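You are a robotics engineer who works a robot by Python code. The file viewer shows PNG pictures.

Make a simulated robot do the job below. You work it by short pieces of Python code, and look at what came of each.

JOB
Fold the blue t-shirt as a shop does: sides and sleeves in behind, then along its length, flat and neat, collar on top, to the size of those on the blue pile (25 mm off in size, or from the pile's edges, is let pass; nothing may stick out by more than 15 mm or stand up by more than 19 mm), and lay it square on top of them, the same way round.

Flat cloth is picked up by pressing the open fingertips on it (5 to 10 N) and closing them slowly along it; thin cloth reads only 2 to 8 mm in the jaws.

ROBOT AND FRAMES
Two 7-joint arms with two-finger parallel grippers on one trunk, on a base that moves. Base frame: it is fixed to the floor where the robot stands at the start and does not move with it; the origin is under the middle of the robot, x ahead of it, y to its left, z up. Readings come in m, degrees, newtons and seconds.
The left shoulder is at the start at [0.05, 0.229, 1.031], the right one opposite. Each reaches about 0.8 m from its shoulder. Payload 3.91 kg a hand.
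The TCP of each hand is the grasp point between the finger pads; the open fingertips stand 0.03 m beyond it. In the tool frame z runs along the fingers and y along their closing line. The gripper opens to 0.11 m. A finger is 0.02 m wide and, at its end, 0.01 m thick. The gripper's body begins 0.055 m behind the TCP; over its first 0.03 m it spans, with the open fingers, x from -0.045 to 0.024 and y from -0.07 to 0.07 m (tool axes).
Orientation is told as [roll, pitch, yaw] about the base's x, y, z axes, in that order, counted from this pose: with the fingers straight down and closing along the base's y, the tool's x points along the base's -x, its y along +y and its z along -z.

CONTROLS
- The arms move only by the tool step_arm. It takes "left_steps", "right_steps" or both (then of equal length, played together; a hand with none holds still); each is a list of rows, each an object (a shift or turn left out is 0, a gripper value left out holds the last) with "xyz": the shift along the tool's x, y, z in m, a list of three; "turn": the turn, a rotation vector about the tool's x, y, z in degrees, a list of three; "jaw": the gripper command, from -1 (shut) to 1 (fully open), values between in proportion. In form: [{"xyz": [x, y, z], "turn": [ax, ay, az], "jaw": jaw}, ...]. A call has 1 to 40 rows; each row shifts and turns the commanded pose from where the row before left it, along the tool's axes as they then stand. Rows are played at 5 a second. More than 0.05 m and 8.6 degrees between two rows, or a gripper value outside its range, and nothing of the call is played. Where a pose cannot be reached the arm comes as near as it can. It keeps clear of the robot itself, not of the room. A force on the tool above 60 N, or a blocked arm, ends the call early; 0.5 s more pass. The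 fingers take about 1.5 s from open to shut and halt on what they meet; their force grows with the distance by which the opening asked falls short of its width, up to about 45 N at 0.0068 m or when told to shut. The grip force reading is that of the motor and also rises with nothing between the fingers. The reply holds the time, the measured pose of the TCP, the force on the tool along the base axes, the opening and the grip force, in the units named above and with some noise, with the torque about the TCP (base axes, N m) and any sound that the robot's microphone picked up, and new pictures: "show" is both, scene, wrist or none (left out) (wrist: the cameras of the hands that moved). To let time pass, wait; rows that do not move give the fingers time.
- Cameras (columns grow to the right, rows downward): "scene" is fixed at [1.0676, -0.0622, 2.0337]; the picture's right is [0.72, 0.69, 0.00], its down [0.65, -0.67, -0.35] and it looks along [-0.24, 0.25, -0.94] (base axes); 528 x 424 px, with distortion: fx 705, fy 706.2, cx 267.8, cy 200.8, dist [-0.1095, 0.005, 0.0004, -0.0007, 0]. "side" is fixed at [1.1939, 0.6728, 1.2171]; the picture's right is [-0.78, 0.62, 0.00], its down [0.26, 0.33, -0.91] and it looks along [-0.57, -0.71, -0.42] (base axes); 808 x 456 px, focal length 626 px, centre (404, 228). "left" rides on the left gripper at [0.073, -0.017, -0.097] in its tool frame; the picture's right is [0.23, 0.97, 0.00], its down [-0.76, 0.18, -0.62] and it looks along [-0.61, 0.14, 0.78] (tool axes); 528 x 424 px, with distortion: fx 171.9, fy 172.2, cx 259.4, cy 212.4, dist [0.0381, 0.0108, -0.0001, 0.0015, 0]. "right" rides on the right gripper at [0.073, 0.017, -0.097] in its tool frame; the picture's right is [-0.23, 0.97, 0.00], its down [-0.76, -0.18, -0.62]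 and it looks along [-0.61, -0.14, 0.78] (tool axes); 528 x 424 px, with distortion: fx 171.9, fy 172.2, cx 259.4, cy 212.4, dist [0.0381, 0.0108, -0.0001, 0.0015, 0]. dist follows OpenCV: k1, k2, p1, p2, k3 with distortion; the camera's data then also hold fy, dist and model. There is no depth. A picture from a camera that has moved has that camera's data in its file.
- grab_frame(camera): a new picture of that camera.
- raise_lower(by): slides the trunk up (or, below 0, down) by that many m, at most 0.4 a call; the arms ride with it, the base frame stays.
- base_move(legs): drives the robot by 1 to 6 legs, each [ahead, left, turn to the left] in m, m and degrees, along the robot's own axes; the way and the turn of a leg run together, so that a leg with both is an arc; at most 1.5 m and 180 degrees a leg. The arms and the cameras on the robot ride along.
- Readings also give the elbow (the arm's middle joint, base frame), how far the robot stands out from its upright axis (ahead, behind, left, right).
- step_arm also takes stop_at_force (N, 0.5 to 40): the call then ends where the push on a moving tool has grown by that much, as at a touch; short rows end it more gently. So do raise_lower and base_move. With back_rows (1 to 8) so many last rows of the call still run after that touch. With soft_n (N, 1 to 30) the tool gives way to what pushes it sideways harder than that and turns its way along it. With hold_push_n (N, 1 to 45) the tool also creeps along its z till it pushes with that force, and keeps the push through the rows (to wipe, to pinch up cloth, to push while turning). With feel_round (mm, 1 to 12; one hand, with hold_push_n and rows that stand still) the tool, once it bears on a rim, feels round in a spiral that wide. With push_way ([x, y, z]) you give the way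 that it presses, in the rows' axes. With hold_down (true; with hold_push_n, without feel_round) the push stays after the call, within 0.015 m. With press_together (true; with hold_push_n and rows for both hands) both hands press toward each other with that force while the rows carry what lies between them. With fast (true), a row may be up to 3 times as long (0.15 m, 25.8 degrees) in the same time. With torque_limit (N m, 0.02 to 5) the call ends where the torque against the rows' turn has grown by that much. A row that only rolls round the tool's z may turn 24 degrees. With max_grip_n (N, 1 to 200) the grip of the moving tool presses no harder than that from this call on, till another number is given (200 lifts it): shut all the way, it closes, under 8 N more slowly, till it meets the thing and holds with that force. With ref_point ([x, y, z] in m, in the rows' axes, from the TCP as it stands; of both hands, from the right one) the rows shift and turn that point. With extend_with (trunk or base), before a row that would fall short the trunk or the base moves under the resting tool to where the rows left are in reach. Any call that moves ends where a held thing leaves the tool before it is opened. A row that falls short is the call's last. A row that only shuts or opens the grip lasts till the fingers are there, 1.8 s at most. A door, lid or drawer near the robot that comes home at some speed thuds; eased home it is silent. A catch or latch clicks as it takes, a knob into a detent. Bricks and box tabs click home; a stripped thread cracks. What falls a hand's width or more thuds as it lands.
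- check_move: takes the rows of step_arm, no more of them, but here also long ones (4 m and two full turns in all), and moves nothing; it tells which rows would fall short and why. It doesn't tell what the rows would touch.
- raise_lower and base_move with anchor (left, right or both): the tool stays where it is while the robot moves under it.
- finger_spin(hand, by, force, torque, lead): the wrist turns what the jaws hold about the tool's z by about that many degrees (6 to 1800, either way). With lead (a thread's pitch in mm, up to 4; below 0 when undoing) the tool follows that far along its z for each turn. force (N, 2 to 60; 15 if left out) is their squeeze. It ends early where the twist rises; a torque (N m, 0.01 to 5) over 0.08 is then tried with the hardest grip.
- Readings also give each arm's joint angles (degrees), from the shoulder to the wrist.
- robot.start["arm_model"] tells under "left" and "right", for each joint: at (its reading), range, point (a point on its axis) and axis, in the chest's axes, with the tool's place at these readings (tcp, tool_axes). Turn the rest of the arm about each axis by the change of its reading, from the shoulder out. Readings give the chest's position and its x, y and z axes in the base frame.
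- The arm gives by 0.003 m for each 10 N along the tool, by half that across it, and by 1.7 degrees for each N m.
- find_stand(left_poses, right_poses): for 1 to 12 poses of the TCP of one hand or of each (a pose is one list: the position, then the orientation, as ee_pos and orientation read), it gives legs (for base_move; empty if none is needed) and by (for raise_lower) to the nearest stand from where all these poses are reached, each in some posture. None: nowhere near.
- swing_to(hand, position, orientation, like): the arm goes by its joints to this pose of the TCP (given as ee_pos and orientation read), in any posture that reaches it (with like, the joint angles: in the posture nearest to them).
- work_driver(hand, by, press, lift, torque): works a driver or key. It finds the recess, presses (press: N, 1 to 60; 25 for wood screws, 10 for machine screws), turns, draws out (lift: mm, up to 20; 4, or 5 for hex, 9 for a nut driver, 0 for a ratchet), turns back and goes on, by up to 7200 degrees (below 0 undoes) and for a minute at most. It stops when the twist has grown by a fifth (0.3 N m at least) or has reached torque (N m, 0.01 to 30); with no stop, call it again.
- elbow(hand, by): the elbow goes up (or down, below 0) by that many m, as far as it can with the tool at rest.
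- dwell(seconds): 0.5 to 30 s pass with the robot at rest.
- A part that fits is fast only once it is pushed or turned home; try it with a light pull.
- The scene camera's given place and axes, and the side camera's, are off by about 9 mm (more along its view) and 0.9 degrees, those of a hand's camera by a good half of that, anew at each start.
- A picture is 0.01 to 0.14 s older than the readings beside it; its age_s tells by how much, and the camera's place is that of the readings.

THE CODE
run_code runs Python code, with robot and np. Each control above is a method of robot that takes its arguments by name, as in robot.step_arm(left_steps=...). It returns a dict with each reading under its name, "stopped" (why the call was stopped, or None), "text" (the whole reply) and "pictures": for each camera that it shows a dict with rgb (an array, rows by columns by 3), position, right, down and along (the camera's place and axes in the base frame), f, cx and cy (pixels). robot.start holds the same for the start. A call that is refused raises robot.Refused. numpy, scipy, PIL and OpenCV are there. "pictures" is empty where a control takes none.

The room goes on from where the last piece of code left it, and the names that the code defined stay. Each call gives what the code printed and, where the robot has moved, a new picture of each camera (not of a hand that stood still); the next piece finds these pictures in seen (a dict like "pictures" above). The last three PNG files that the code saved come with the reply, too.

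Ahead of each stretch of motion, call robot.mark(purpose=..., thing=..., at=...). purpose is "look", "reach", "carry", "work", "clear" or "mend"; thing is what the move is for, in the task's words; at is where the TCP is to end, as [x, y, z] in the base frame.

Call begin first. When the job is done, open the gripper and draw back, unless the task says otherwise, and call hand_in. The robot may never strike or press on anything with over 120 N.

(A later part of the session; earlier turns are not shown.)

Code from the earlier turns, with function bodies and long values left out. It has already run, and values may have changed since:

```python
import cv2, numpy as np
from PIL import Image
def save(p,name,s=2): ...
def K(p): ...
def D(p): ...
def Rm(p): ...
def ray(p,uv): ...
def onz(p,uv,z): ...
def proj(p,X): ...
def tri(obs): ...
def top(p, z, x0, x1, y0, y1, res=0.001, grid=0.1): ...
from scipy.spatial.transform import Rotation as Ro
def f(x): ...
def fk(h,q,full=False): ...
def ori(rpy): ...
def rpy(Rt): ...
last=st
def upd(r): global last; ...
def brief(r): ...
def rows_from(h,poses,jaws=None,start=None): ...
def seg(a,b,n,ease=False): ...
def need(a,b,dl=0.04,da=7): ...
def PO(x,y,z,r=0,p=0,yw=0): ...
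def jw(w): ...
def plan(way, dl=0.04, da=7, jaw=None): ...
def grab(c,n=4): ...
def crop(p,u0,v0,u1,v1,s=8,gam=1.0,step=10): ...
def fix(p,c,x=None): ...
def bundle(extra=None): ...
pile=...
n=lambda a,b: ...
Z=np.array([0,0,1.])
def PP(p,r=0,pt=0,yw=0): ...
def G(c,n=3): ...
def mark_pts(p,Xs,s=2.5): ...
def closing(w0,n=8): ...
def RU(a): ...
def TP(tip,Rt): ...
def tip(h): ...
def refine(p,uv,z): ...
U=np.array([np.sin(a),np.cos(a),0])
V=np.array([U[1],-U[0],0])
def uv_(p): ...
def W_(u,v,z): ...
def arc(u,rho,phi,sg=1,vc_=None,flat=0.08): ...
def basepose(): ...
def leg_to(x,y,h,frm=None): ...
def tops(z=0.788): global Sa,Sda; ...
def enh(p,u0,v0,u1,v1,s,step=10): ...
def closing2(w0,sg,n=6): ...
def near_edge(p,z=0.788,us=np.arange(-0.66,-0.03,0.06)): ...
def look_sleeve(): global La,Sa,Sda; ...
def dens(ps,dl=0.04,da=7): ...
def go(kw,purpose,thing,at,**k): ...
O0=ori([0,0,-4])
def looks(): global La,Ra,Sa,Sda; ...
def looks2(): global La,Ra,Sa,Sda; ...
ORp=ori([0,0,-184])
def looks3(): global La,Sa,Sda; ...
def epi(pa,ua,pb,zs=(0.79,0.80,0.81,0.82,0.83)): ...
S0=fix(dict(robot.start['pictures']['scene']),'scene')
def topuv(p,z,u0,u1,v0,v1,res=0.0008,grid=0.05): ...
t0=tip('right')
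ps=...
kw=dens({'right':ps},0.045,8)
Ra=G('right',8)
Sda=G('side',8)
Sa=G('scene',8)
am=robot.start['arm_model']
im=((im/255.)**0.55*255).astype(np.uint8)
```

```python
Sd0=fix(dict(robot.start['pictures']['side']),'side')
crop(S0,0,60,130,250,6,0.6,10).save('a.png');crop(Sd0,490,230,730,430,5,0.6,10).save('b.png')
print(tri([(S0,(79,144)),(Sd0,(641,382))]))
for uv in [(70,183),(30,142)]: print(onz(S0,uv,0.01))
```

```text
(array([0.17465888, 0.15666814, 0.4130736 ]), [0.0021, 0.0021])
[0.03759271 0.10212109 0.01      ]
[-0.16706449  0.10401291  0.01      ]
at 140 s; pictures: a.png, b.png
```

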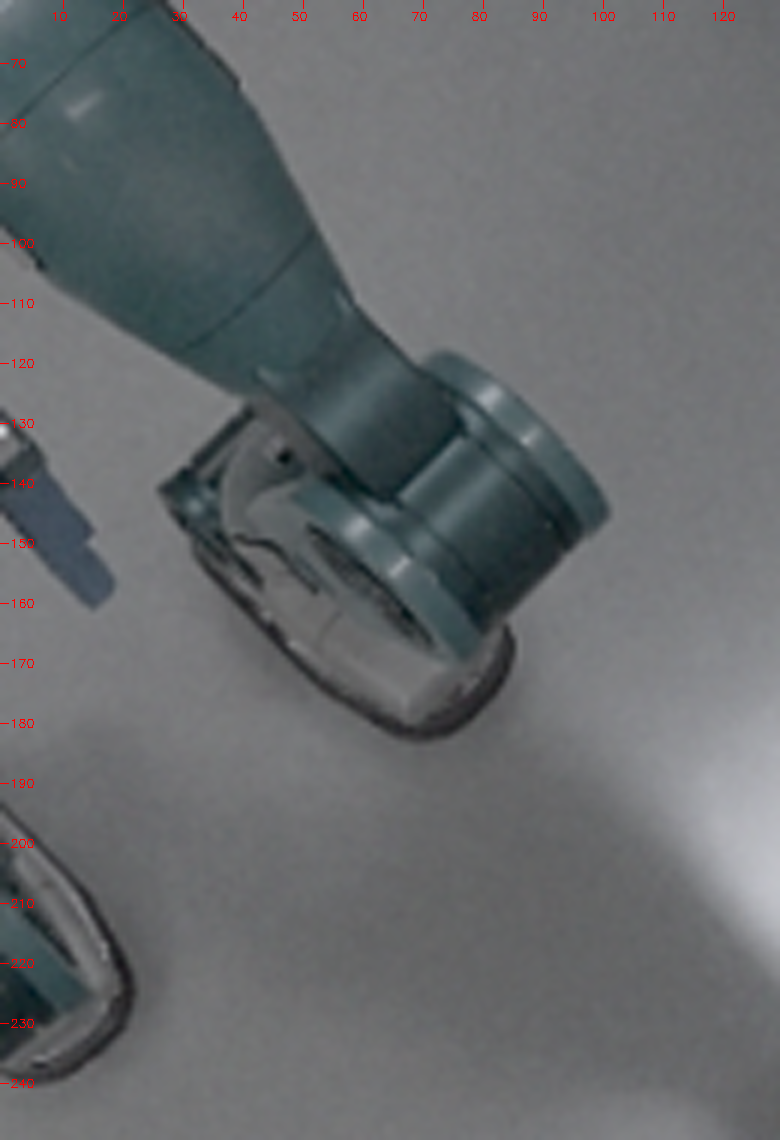

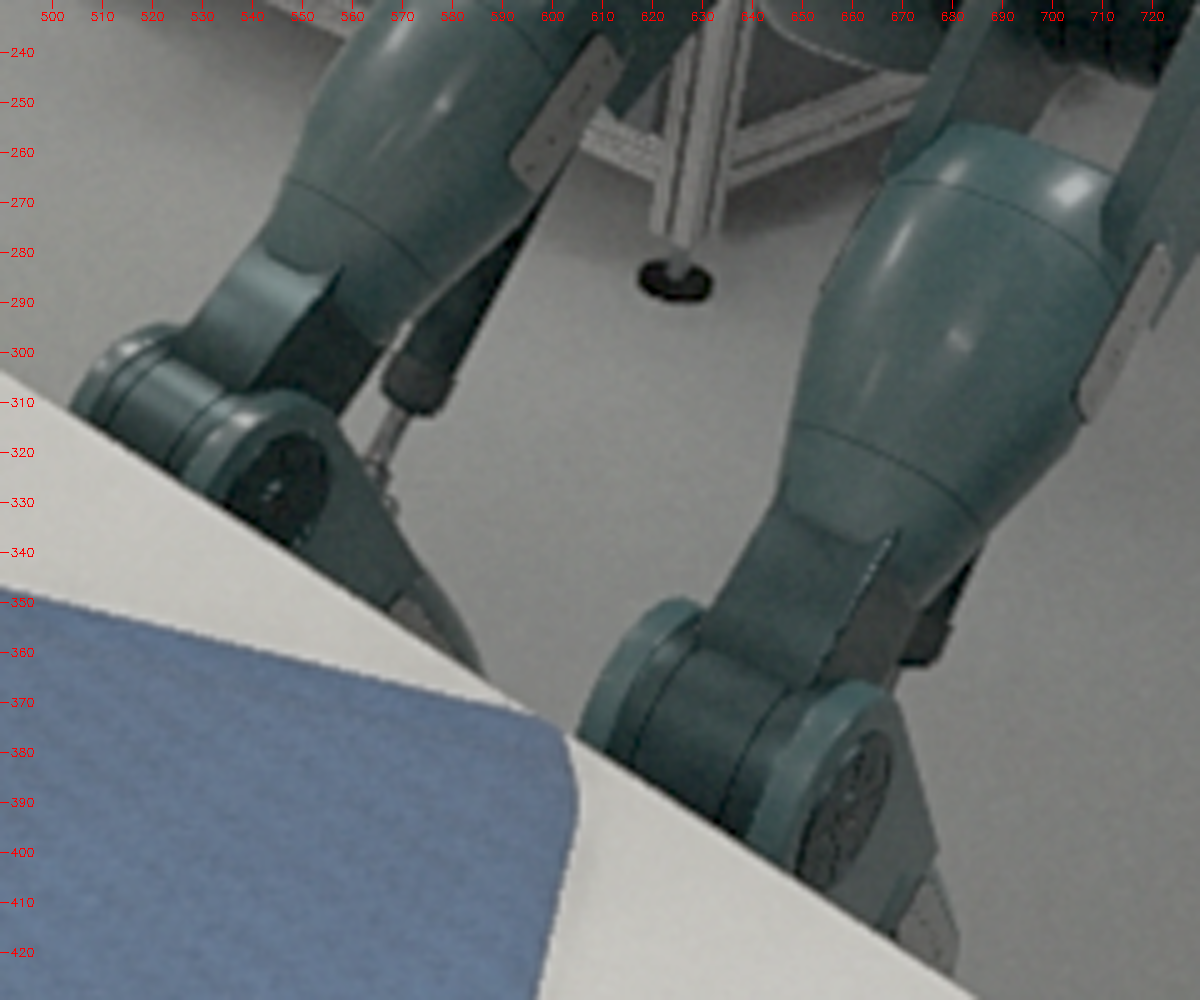

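```python
def Rz(a): return Ro.from_euler('z',a,degrees=True).as_matrix()
def RV(a): return Ro.from_rotvec(V*np.radians(a)).as_matrix()
print((RV(20)@O0)[:,2]@U)
def asif(ps,stand,dz=0):
    b=basepose();Rr=Rz(b[2]-stand[2])
    return [(Rr@(p-np.array([stand[0],stand[1],dz]))+np.array([b[0],b[1],0]),Rr@Q) for p,Q in ps]
def chk(L,R):
    kw={'left_steps':rows_from('left',L),'right_steps':rows_from('right',R)}
    return robot.check_move(**kw)['text']
vL,vR=-0.072,0.088
for A in [(0.36,0.03,10),(0.36,0.0,15),(0.37,0.05,15),(0.36,0.02,20)]:
    B=(A[0]+0.245*U[0],A[1]+0.245*U[1],A[2])
    def path(v,O):
        a=[TP(W_(-0.665,v,0.86),O),TP(W_(-0.665,v,0.788),O),TP(W_(-0.63,v,0.87),RV(8)@O),TP(W_(-0.52,v,1.03),RV(15)@O)]
        b=[TP(W_(-0.18,v,0.92),RV(5)@O),TP(W_(-0.09,v,0.805),O),TP(W_(-0.03,v,0.80),O)]
        return asif(a,A)+asif(b,B)
    print(A,B,chk(path(vL,O0),path(vR,ORp)))
```

```text
0.34202014332566866
(0.36, 0.03, 10) (np.float64(0.3770903360673107), np.float64(0.27440319231365695), 10) left hand would fall short: row 1, 2, 3 (row 1: joint 2 at its end (1 is at the shoulder); short by 0.013 m and 0.0 degrees; another posture of the arm reaches the last pose; with extend_with the robot looks for a place from which the rows are in reach)
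right hand would fall short: row 7 (row 7: joint 2 at its end (1 is at the shoulder); short by 0.015 m and 0.0 degrees; no clear posture reaches the last pose from here; it does with the base 0.1 m ahead and 0.0 to the left; it does with the tool turned by [29.0, -7.0, 0.0] degrees about the base axes; with extend_with the robot looks for a place from which the rows are in reach)
(0.36, 0.0, 15) (np.float64(0.3770903360673107), np.float64(0.24440319231365693), 15) left hand would fall short: row 1, 2, 3 (row 1: joint 2 at its end (1 is at the shoulder); short by 0.011 m and 0.0 degrees; another posture of the arm reaches the last pose; with extend_with the robot looks for a place from which the rows are in reach)
right hand would fall short: row 7 (row 7: joint 2 at its end (1 is at the shoulder); short by 0.012 m and 0.0 degrees; no clear posture reaches the last pose from here; it does with the base 0.1 m ahead and 0.0 to the left; it does with the tool turned by [28.0, -10.0, 0.0] degrees about the base axes; with extend_with the robot looks for a place from which the rows are in reach)
(0.37, 0.05, 15) (np.float64(0.3870903360673107), np.float64(0.2944031923136569), 15) left hand would fall short: row 1, 2, 3, 4 (row 1: joint 2 at its end (1 is at the shoulder); short by 0.059 m and 2.0 degrees; another posture of the arm reaches the last pose; with extend_with the robot looks for a place from which the rows are in reach)
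(0.36, 0.02, 20) (np.float64(0.3770903360673107), np.float64(0.26440319231365694), 20) left hand would fall short: row 1, 2, 3, 4 (row 1: joint 2 at its end (1 is at the shoulder); short by 0.058 m and 2.0 degrees; another posture of the arm reaches the last pose; with extend_with the robot looks for a place from which the rows are in reach)
at 140 s; pictures: scene, side
```

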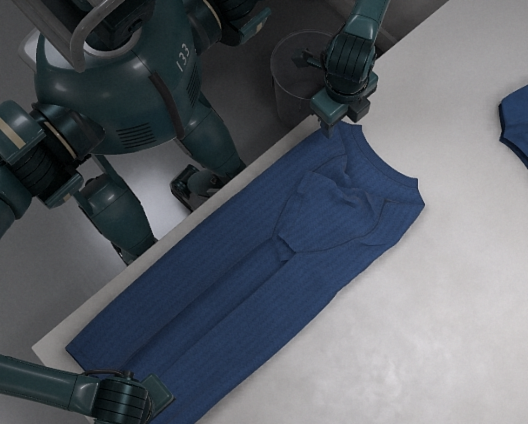

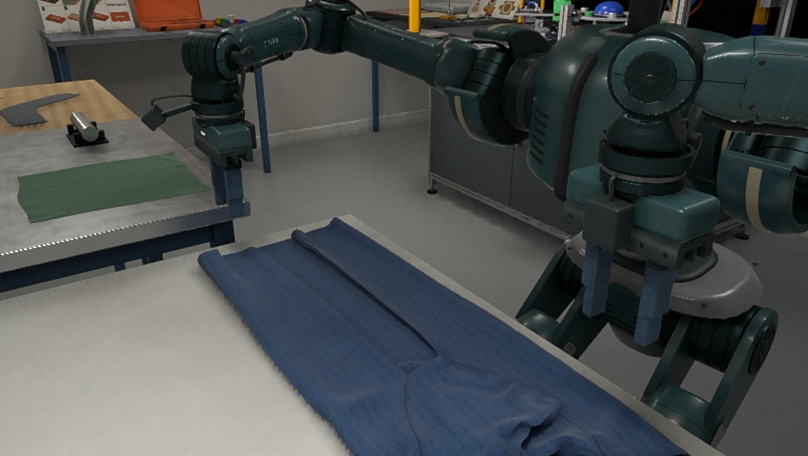

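```python
for A in [(0.35,-0.02,10),(0.35,-0.04,12),(0.35,-0.03,15),(0.35,-0.06,20)]:
    B=(A[0]+0.265*U[0],A[1]+0.265*U[1],A[2])
    def path(v,O,v2):
        a=[TP(W_(-0.665,v,0.86),O),TP(W_(-0.665,v,0.788),O),TP(W_(-0.66,v,0.87),RV(8)@O),TP(W_(-0.65,v,1.035),RV(10)@O)]
        b=[TP(W_(-0.29,v,0.92),O),TP(W_(-0.19,v,0.805),O),TP(W_(-0.11,v,0.80),O),TP(W_(-0.14,v2,0.785),O),TP(W_(-0.22,v2,1.0),RV(30)@O)]
        return asif(a,A)+asif(b,B)
    print(A,np.round(B,3),chk(path(vL,O0,-0.09),path(vR,ORp,0.10)))
```

```text
(0.35, -0.02, 10) [ 0.368  0.244 10.   ] left hand would fall short: row 4 (row 4: the arm would meet the robot's body; short by 0.031 m and 0.0 degrees; another posture of the arm reaches the last pose; with extend_with the robot looks for a place from which the rows are in reach)
(0.35, -0.04, 12) [ 0.368  0.224 12.   ] every row is in reach
(0.35, -0.03, 15) [ 0.368  0.234 15.   ] left hand would fall short: row 3, 4 (row 3: joint 2 at its end (1 is at the shoulder); short by 0.025 m and 3.0 degrees; another posture of the arm reaches the last pose; with extend_with the robot looks for a place from which the rows are in reach)
(0.35, -0.06, 20) [ 0.368  0.204 20.   ] left hand would fall short: row 3, 4 (row 3: joint 2 at its end (1 is at the shoulder); short by 0.02 m and 2.0 degrees; another posture of the arm reaches the last pose; with extend_with the robot looks for a place from which the rows are in reach)
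at 140 s; pictures: scene, side
```

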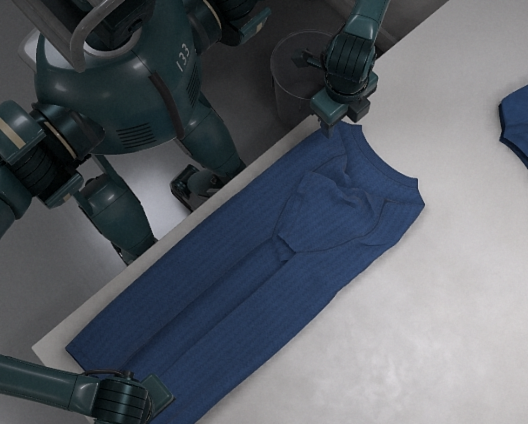

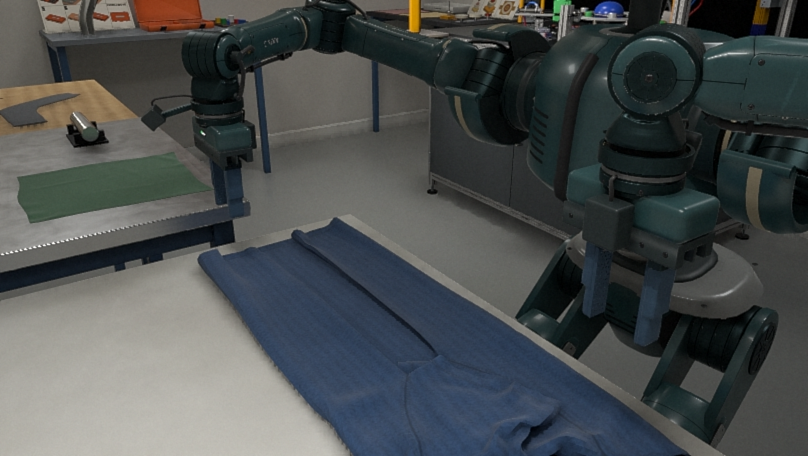

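```python
lg=leg_to(0.35,-0.05,12);print(lg)
robot.mark(purpose='reach',thing='blue t-shirt hem',at=[float(v) for v in W_(-0.667,vL,0.818)])
r=upd(robot.base_move(legs=[lg],anchor='right'));brief(r)
print(basepose(),uv_(tip('left')),uv_(tip('right')))
Ra=G('right',8);Sda=G('side',8);Sa=G('scene',8);La=G('left',6)
topuv(Sa,0.788,-0.76,-0.45,-0.16,0.2,0.0004).save('a.png');topuv(Ra,0.788,-0.76,-0.45,-0.16,0.2,0.0004).save('b.png')
```

```text
[-0.10123208970033425, -0.2579902659691777, 12.097402731341015]
stopped None t 146.2 base [0.3481, -0.0577, 11.8] chest [0.3499, -0.055, 1.0291]
  left [0.6334, 0.2232, 0.9537] [0.3, 0.1, 8.2] F [0.1, -0.1, 0.1] w 0.0448 gf 0.1 q [125.8, 57.5, -105.9, 127.0, -66.3, 91.1, -116.9]
  right [0.8698, -0.1486, 0.9078] [0.0, 0.2, 175.8] F [0.2, 0.2, -0.1] w 0.0468 gf 0.0 q [117.9, 39.0, -116.8, 94.2, -69.2, 80.7, 64.8]
[ 0.3499     -0.055      12.09875874] [-0.3092 -0.1731  0.9237] [-0.6637  0.0888  0.8778]
at 146 s; pictures: scene, right, left, side, a.png, b.png
```

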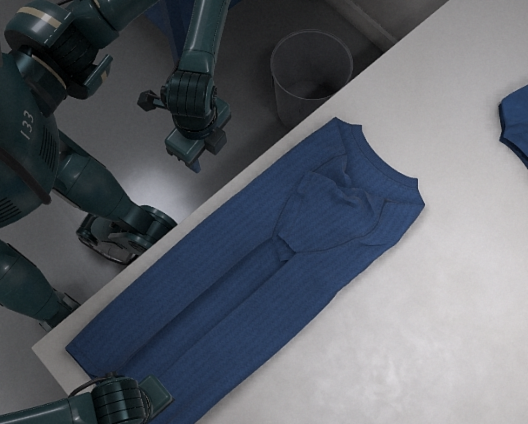

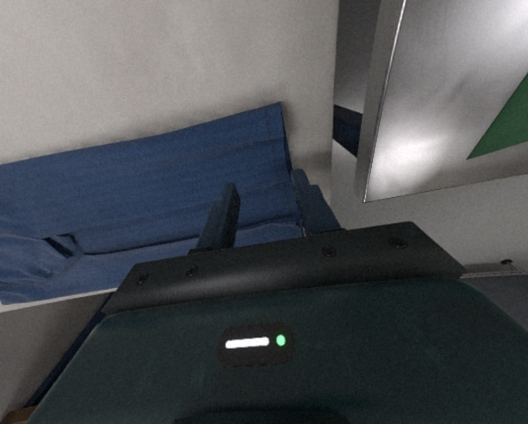

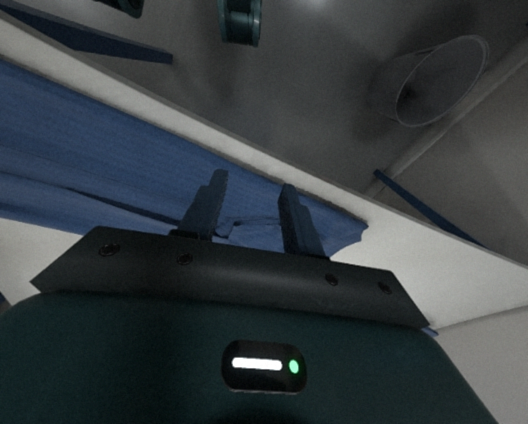

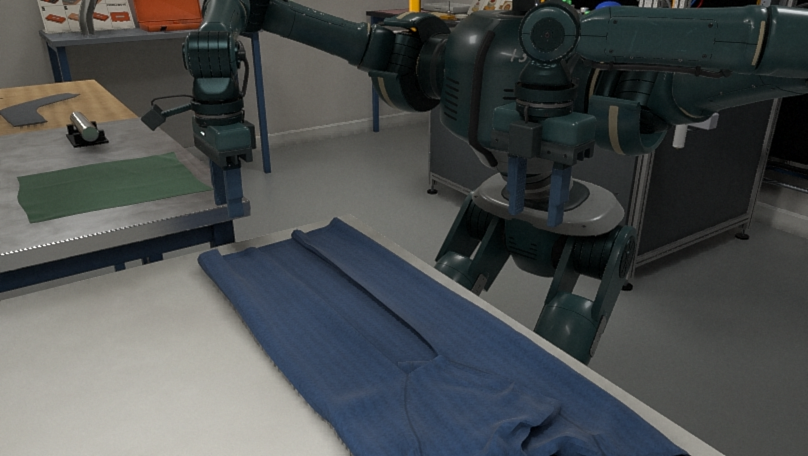

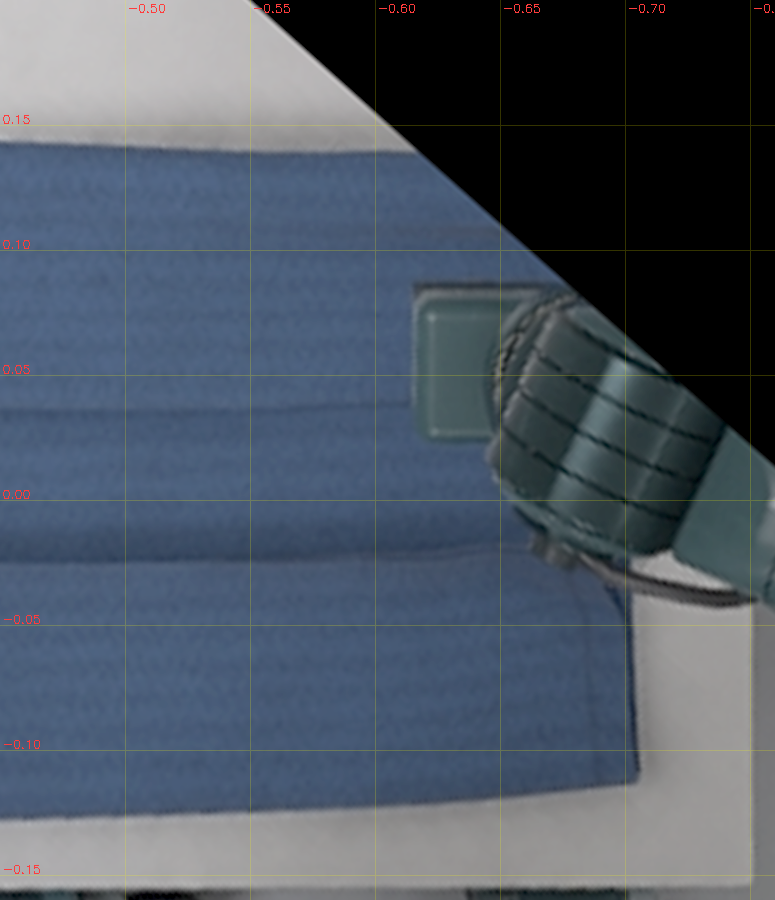

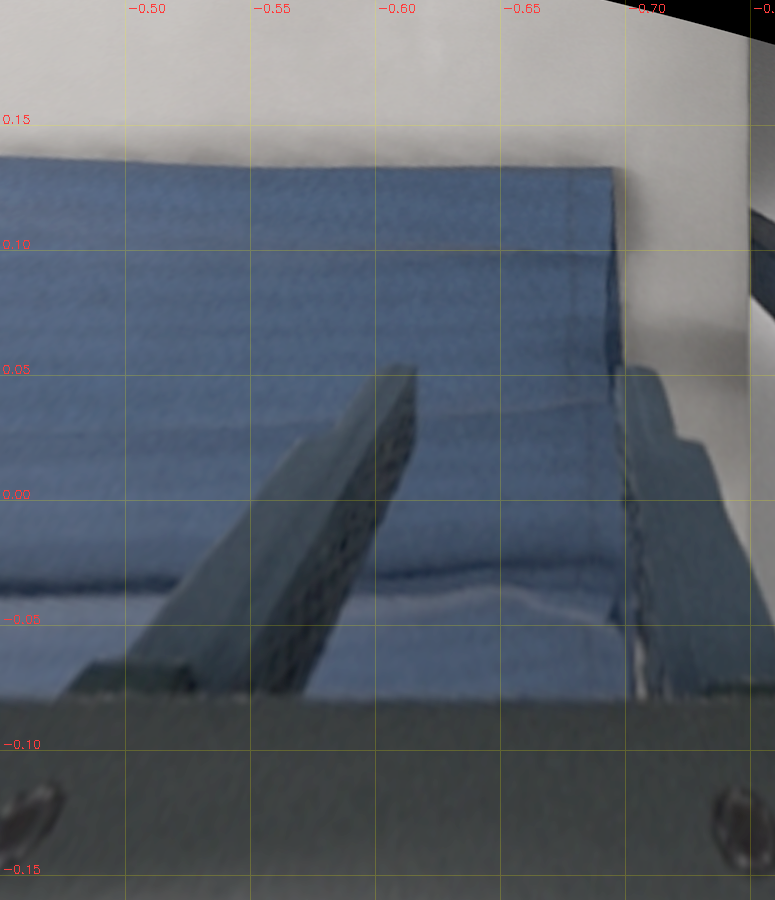

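```python
uL,uR=-0.670,-0.663
L=[TP(W_(-0.48,-0.11,0.905),Rz(5)@O0),TP(W_(-0.62,-0.078,0.875),O0),TP(W_(uL+0.004,vL,0.84),O0),TP(W_(uL,vL,0.806),O0)]
R=[TP(W_(-0.6635,vR,0.872),ORp),TP(W_(uR,vR,0.86),ORp),TP(W_(uR,vR,0.835),ORp),TP(W_(uR,vR,0.806),ORp)]
kw=dens({'left':L,'right':R},0.042,8)
kw['left_steps'][0]['jaw']=float(jw(0.046))
r=go(kw,'reach','blue t-shirt hem',L[-1][0])
Ra=G('right',8);Sda=G('side',8);La=G('left',8)
print(uv_(tip('left')),uv_(tip('right')))
Image.fromarray(np.hstack([np.array(crop(La,140,40,360,250,3,0.55,20)),np.array(crop(Ra,160,40,380,250,3,0.5,20))])).save('a.png');crop(Sda,170,170,400,300,5,0.6,20).save('b.png')
```

```text
stopped None t 149.0 base [0.3481, -0.0577, 11.8] chest [0.3497, -0.0551, 1.0288]
  left [0.7086, -0.1435, 0.8354] [0.2, -0.2, -3.9] F [-0.4, 0.0, 0.2] w 0.0448 gf 0.0 q [107.2, -15.8, -105.9, 83.4, -70.4, 72.5, -102.2]
  right [0.8683, -0.1483, 0.8358] [0.1, 0.2, 175.7] F [-0.2, 0.4, -0.1] w 0.0468 gf 0.0 q [110.9, 38.8, -119.7, 96.0, -75.2, 72.8, 67.0]
[-0.6698 -0.0723  0.8054] [-0.6636  0.0873  0.8058]
at 149 s; pictures: scene, right, left, side, a.png, b.png
```

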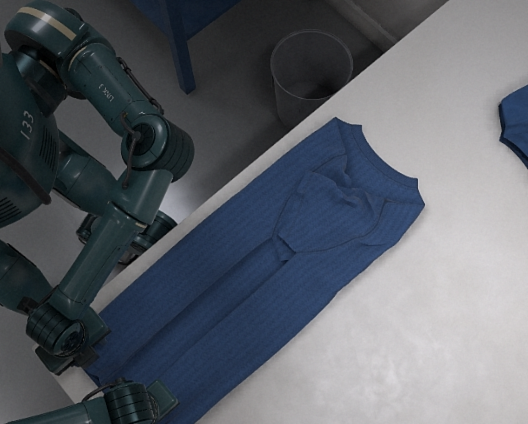

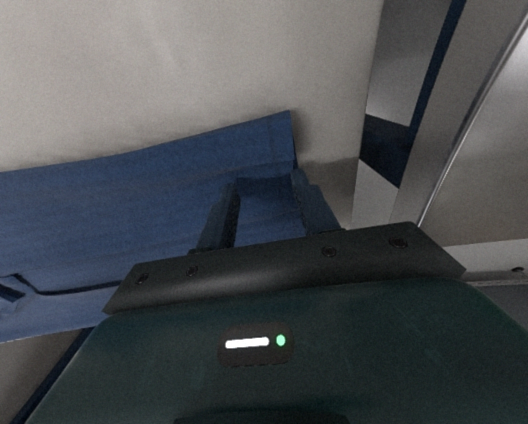

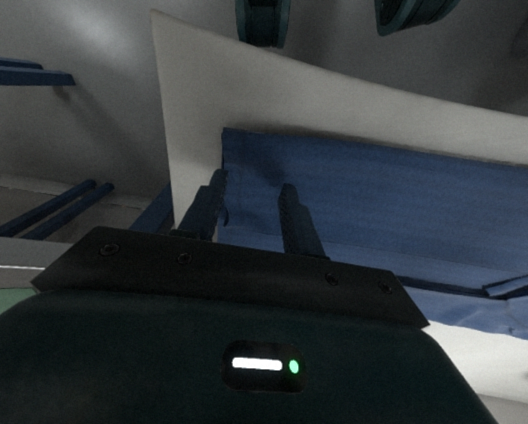

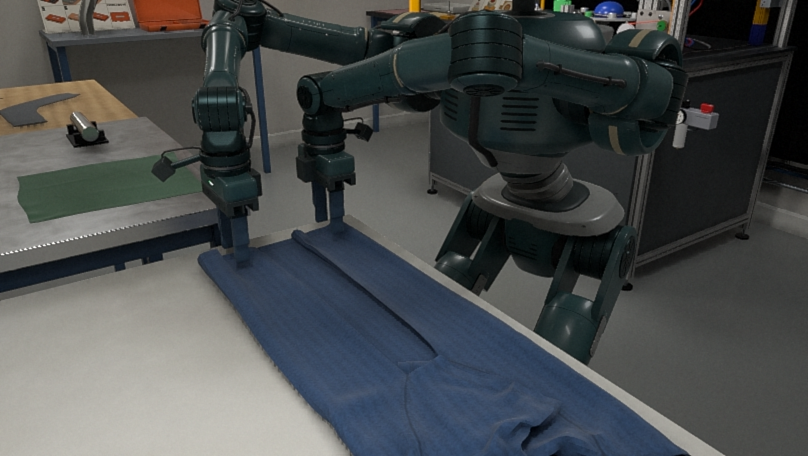

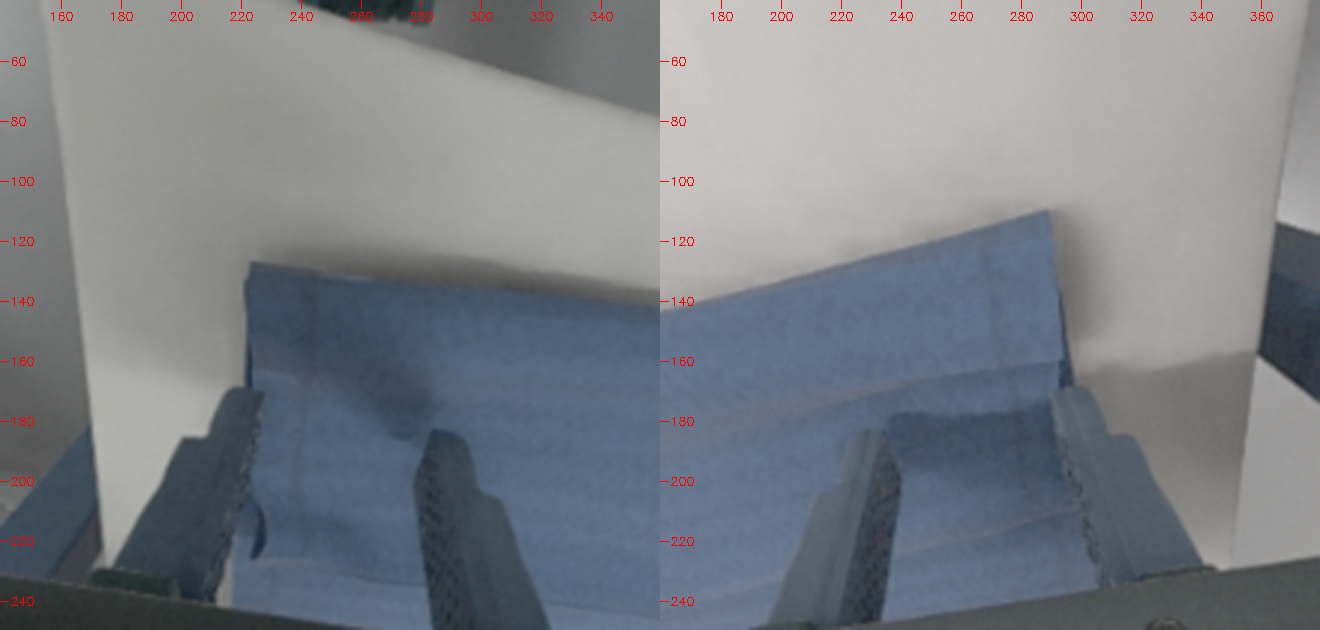

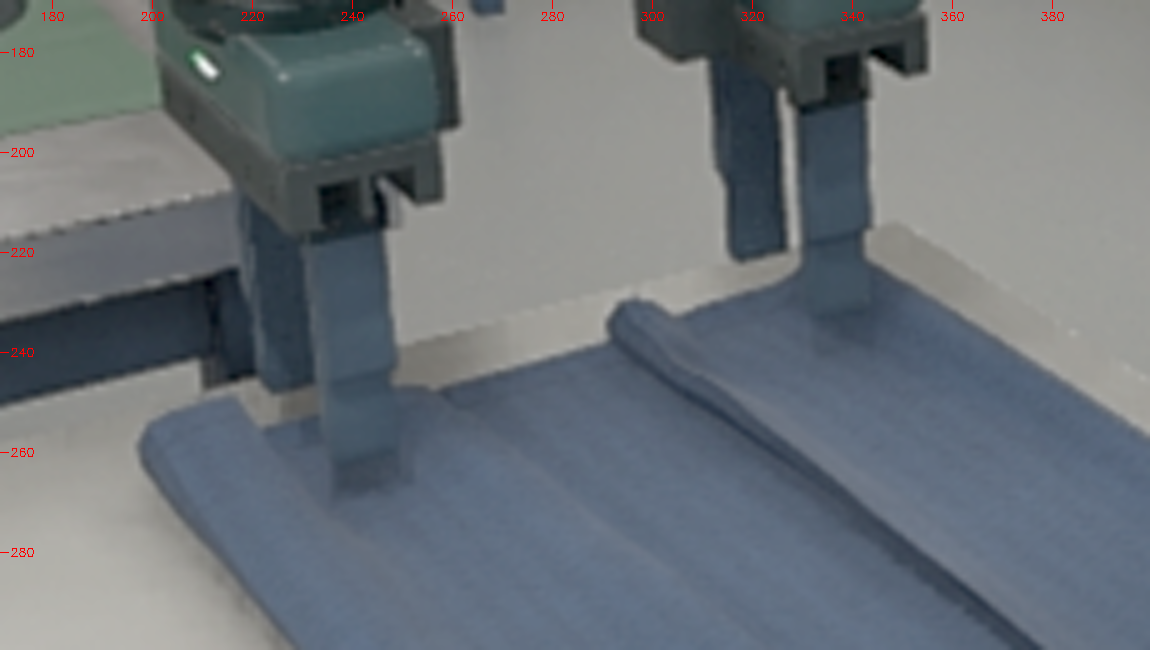

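```python
print('L finger',uv_(onz(La,(227.5,170),0.8054)),uv_(onz(La,(283,183),0.8054)),'edge',uv_(onz(La,(224,162),0.788)),uv_(onz(La,(222,162),0.785)))
print('R finger',uv_(onz(Ra,(290,170),0.8058)),uv_(onz(Ra,(235,183),0.8058)),'edge',uv_(onz(Ra,(293,165),0.788)),uv_(onz(Ra,(297,165),0.785)),'pleat',uv_(onz(Ra,(290,160),0.798)))
```

```text
L finger [-0.6948 -0.0835  0.8054] [-0.6492 -0.0825  0.8054] edge [-0.7    -0.0815  0.788 ] [-0.702  -0.0798  0.785 ]
R finger [-0.6897  0.096   0.8058] [-0.6435  0.0952  0.8058] edge [-0.6943  0.0914  0.788 ] [-0.6981  0.0892  0.785 ] pleat [-0.6914  0.1008  0.798 ]
at 149 s; pictures: none, as the robot has not moved
```

```python
uL,uR,vR=-0.6665,-0.660,0.085
L=[TP(W_(uL,vL,z),O0) for z in (0.798,0.792,0.788)];R=[TP(W_(uR,vR,z),ORp) for z in (0.798,0.7925,0.789)]
r=go({'left_steps':rows_from('left',L),'right_steps':rows_from('right',R)},'reach','blue t-shirt hem',L[-1][0],stop_at_force=8)
r=upd(robot.step_arm(left_steps=[{}]*4,right_steps=[{}]*4,hold_push_n=7));brief(r)
print(uv_(tip('left')),uv_(tip('right')))
```

```text
stopped None t 150.4 base [0.3481, -0.0577, 11.8] chest [0.3498, -0.0551, 1.0288]
  left [0.7093, -0.1403, 0.8185] [-0.2, 0.1, -3.9] F [-0.1, 0.2, 1.2] w 0.0448 gf 0.2 q [105.4, -15.5, -107.5, 83.8, -71.7, 70.7, -102.2]
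  right [0.8669, -0.1444, 0.8195] [-0.2, -0.2, 176.2] F [0.1, 0.0, 1.3] w 0.0456 gf 0.1 q [108.9, 38.3, -120.0, 95.8, -76.1, 71.1, 67.2]
stopped None t 151.4 base [0.3481, -0.0577, 11.8] chest [0.3492, -0.0551, 1.029]
  left [0.7091, -0.1404, 0.8166] [-0.2, 0.0, -3.9] F [-0.1, 1.0, 6.6] w 0.0448 gf 0.3 q [105.2, -15.6, -107.7, 83.8, -72.0, 70.4, -102.1]
  right [0.8671, -0.1442, 0.8182] [-0.2, 0.0, 176.2] F [0.2, -0.9, 5.6] w 0.0456 gf 0.1 q [108.7, 38.2, -120.0, 95.7, -76.3, 70.9, 67.2]
[-0.6669 -0.0721  0.7866] [-0.6594  0.0857  0.7882]
at 151 s; pictures: scene, right, left, side
```

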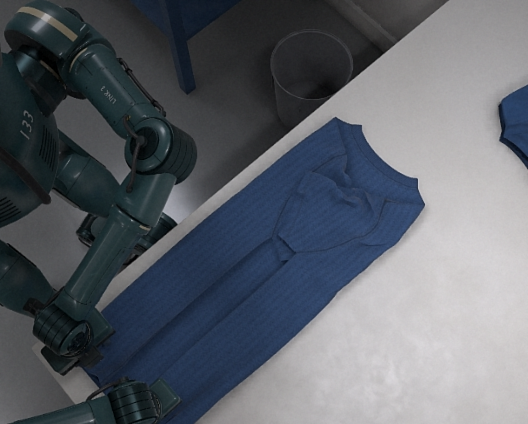

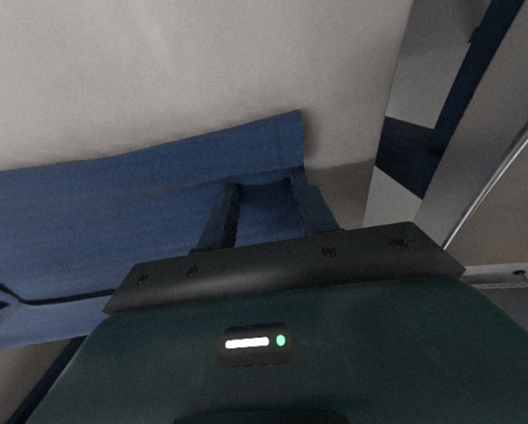

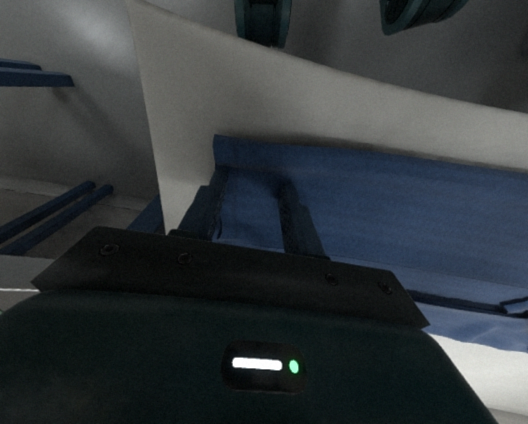

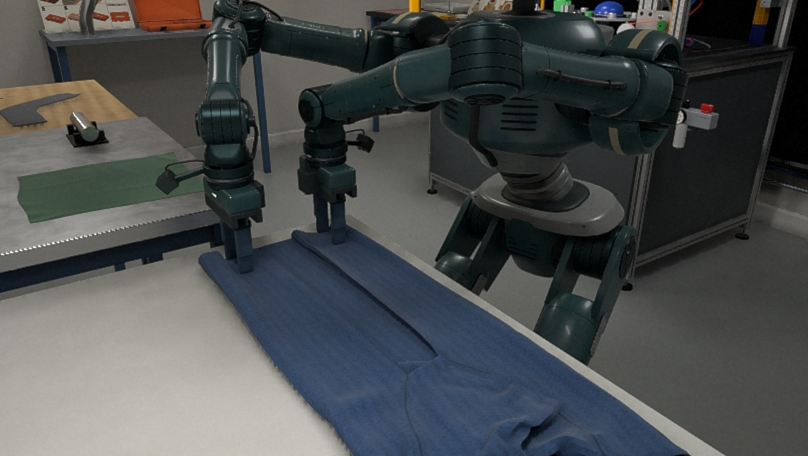

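```python
cl=[{}]+closing(0.045,8)
r=upd(robot.step_arm(left_steps=cl,right_steps=cl,hold_push_n=7,max_grip_n=40));brief(r)
Ra=G('right',8);Sda=G('side',8);La=G('left',8)
print(uv_(tip('left')),uv_(tip('right')))
Image.fromarray(np.hstack([np.array(crop(La,170,90,330,250,4,0.5,20)),np.array(crop(Ra,190,90,350,250,4,0.45,20))])).save('a.png');crop(Sda,170,170,400,300,5,0.6,20).save('b.png')
```

```text
stopped None t 154.7 base [0.3481, -0.0577, 11.8] chest [0.3492, -0.055, 1.0289]
  left [0.7089, -0.1406, 0.8176] [-0.3, 0.0, -3.9] F [0.1, 0.8, 7.0] w 0.0069 gf 38.4 q [105.2, -15.5, -107.6, 83.8, -72.0, 70.5, -102.1]
  right [0.8667, -0.1438, 0.818] [-0.2, 0.3, 176.4] F [0.5, 0.4, 7.7] w 0.007 gf 38.1 q [108.7, 38.3, -119.9, 96.0, -76.8, 70.7, 67.4]
[-0.6671 -0.0723  0.7876] [-0.659   0.0855  0.788 ]
at 155 s; pictures: scene, right, left, side, a.png, b.png
```

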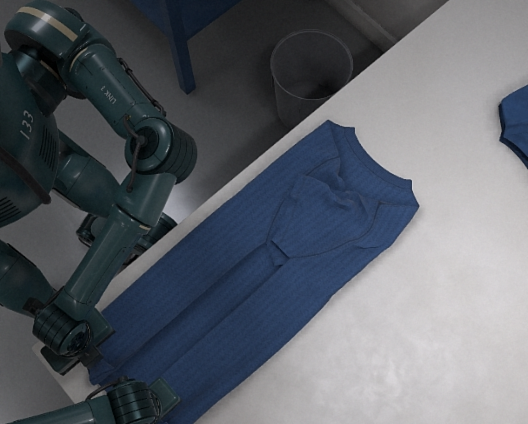

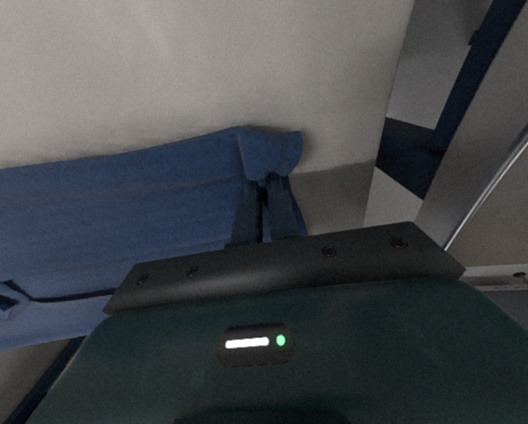

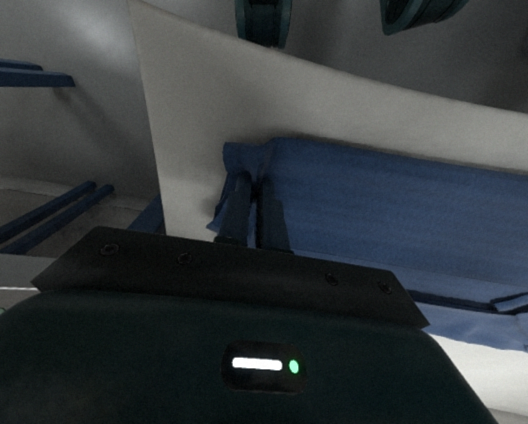

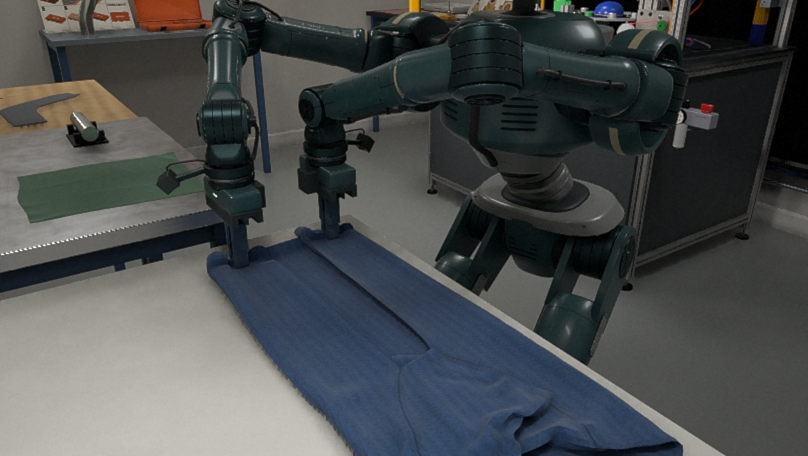

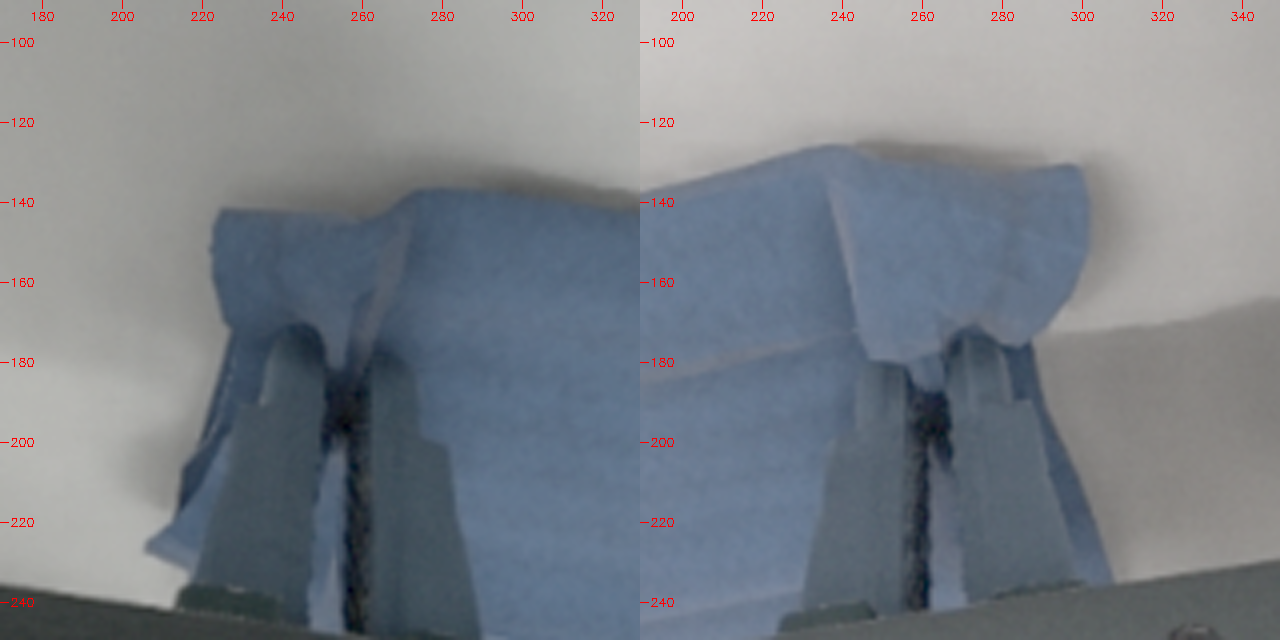

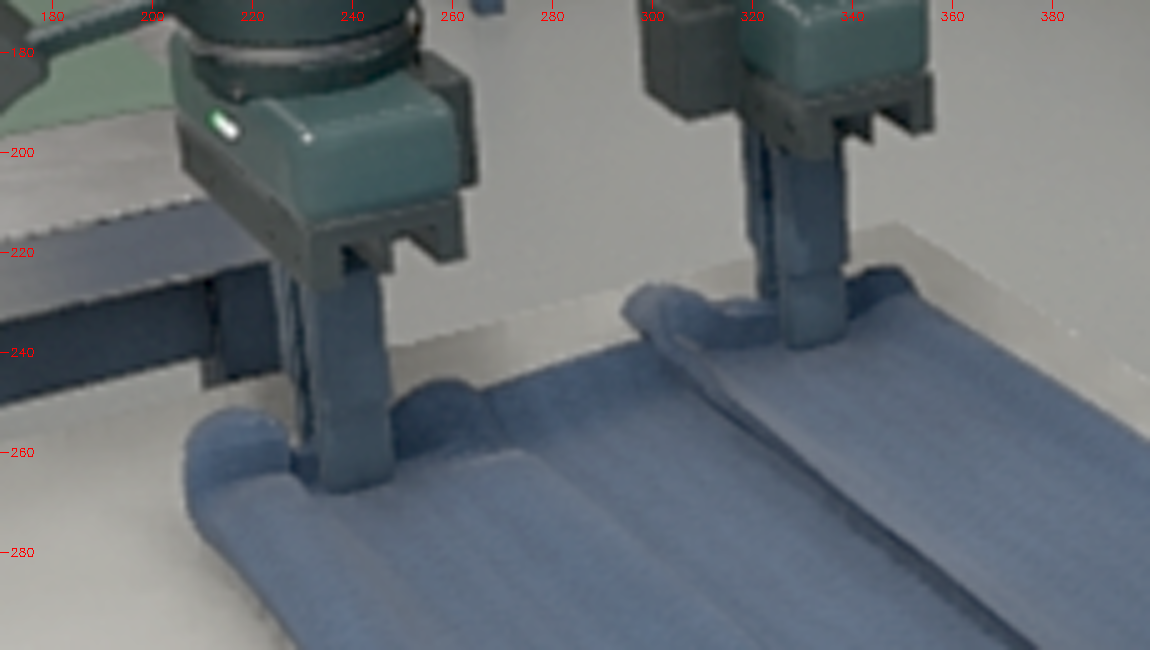

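```python
uL,uR,vL,vR=-0.667,-0.660,-0.072,0.086
prof=[(0.0,0.797),(0.0,0.815),(0.002,0.845),(0.005,0.88),(0.008,0.915),(0.012,0.95),(0.016,0.985),(0.021,1.015),(0.026,1.035)]
L=[TP(W_(uL+d,vL,z),O0) for d,z in prof];R=[TP(W_(uR+d-0.001*i/2,vR,z),ORp) for i,(d,z) in enumerate(prof)]
r=go({'left_steps':rows_from('left',L),'right_steps':rows_from('right',R)},'work','blue t-shirt, fold along its length',L[-1][0])
if r:
    Sa=G('scene',6);Sda=G('side',6)
    topuv(Sa,0.788,-0.76,0.04,-0.2,0.2,0.0006).save('a.png');crop(Sda,130,0,660,456,2,0.6,50).save('b.png')
```

```text
stopped None t 156.9 base [0.3481, -0.0577, 11.8] chest [0.3502, -0.0551, 1.0293]
  left [0.7118, -0.1151, 1.0622] [0.2, 0.1, -4.5] F [0.2, 0.1, -0.3] w 0.0066 gf 37.4 q [124.7, -9.5, -86.7, 72.0, -56.4, 97.7, -111.8]
  right [0.8711, -0.1225, 1.0617] [0.0, -0.7, 176.0] F [0.0, 0.4, -0.5] w 0.007 gf 37.6 q [127.2, 30.2, -107.7, 77.0, -59.0, 99.8, 60.4]
at 158 s; pictures: scene, right, left, side, a.png, b.png
```

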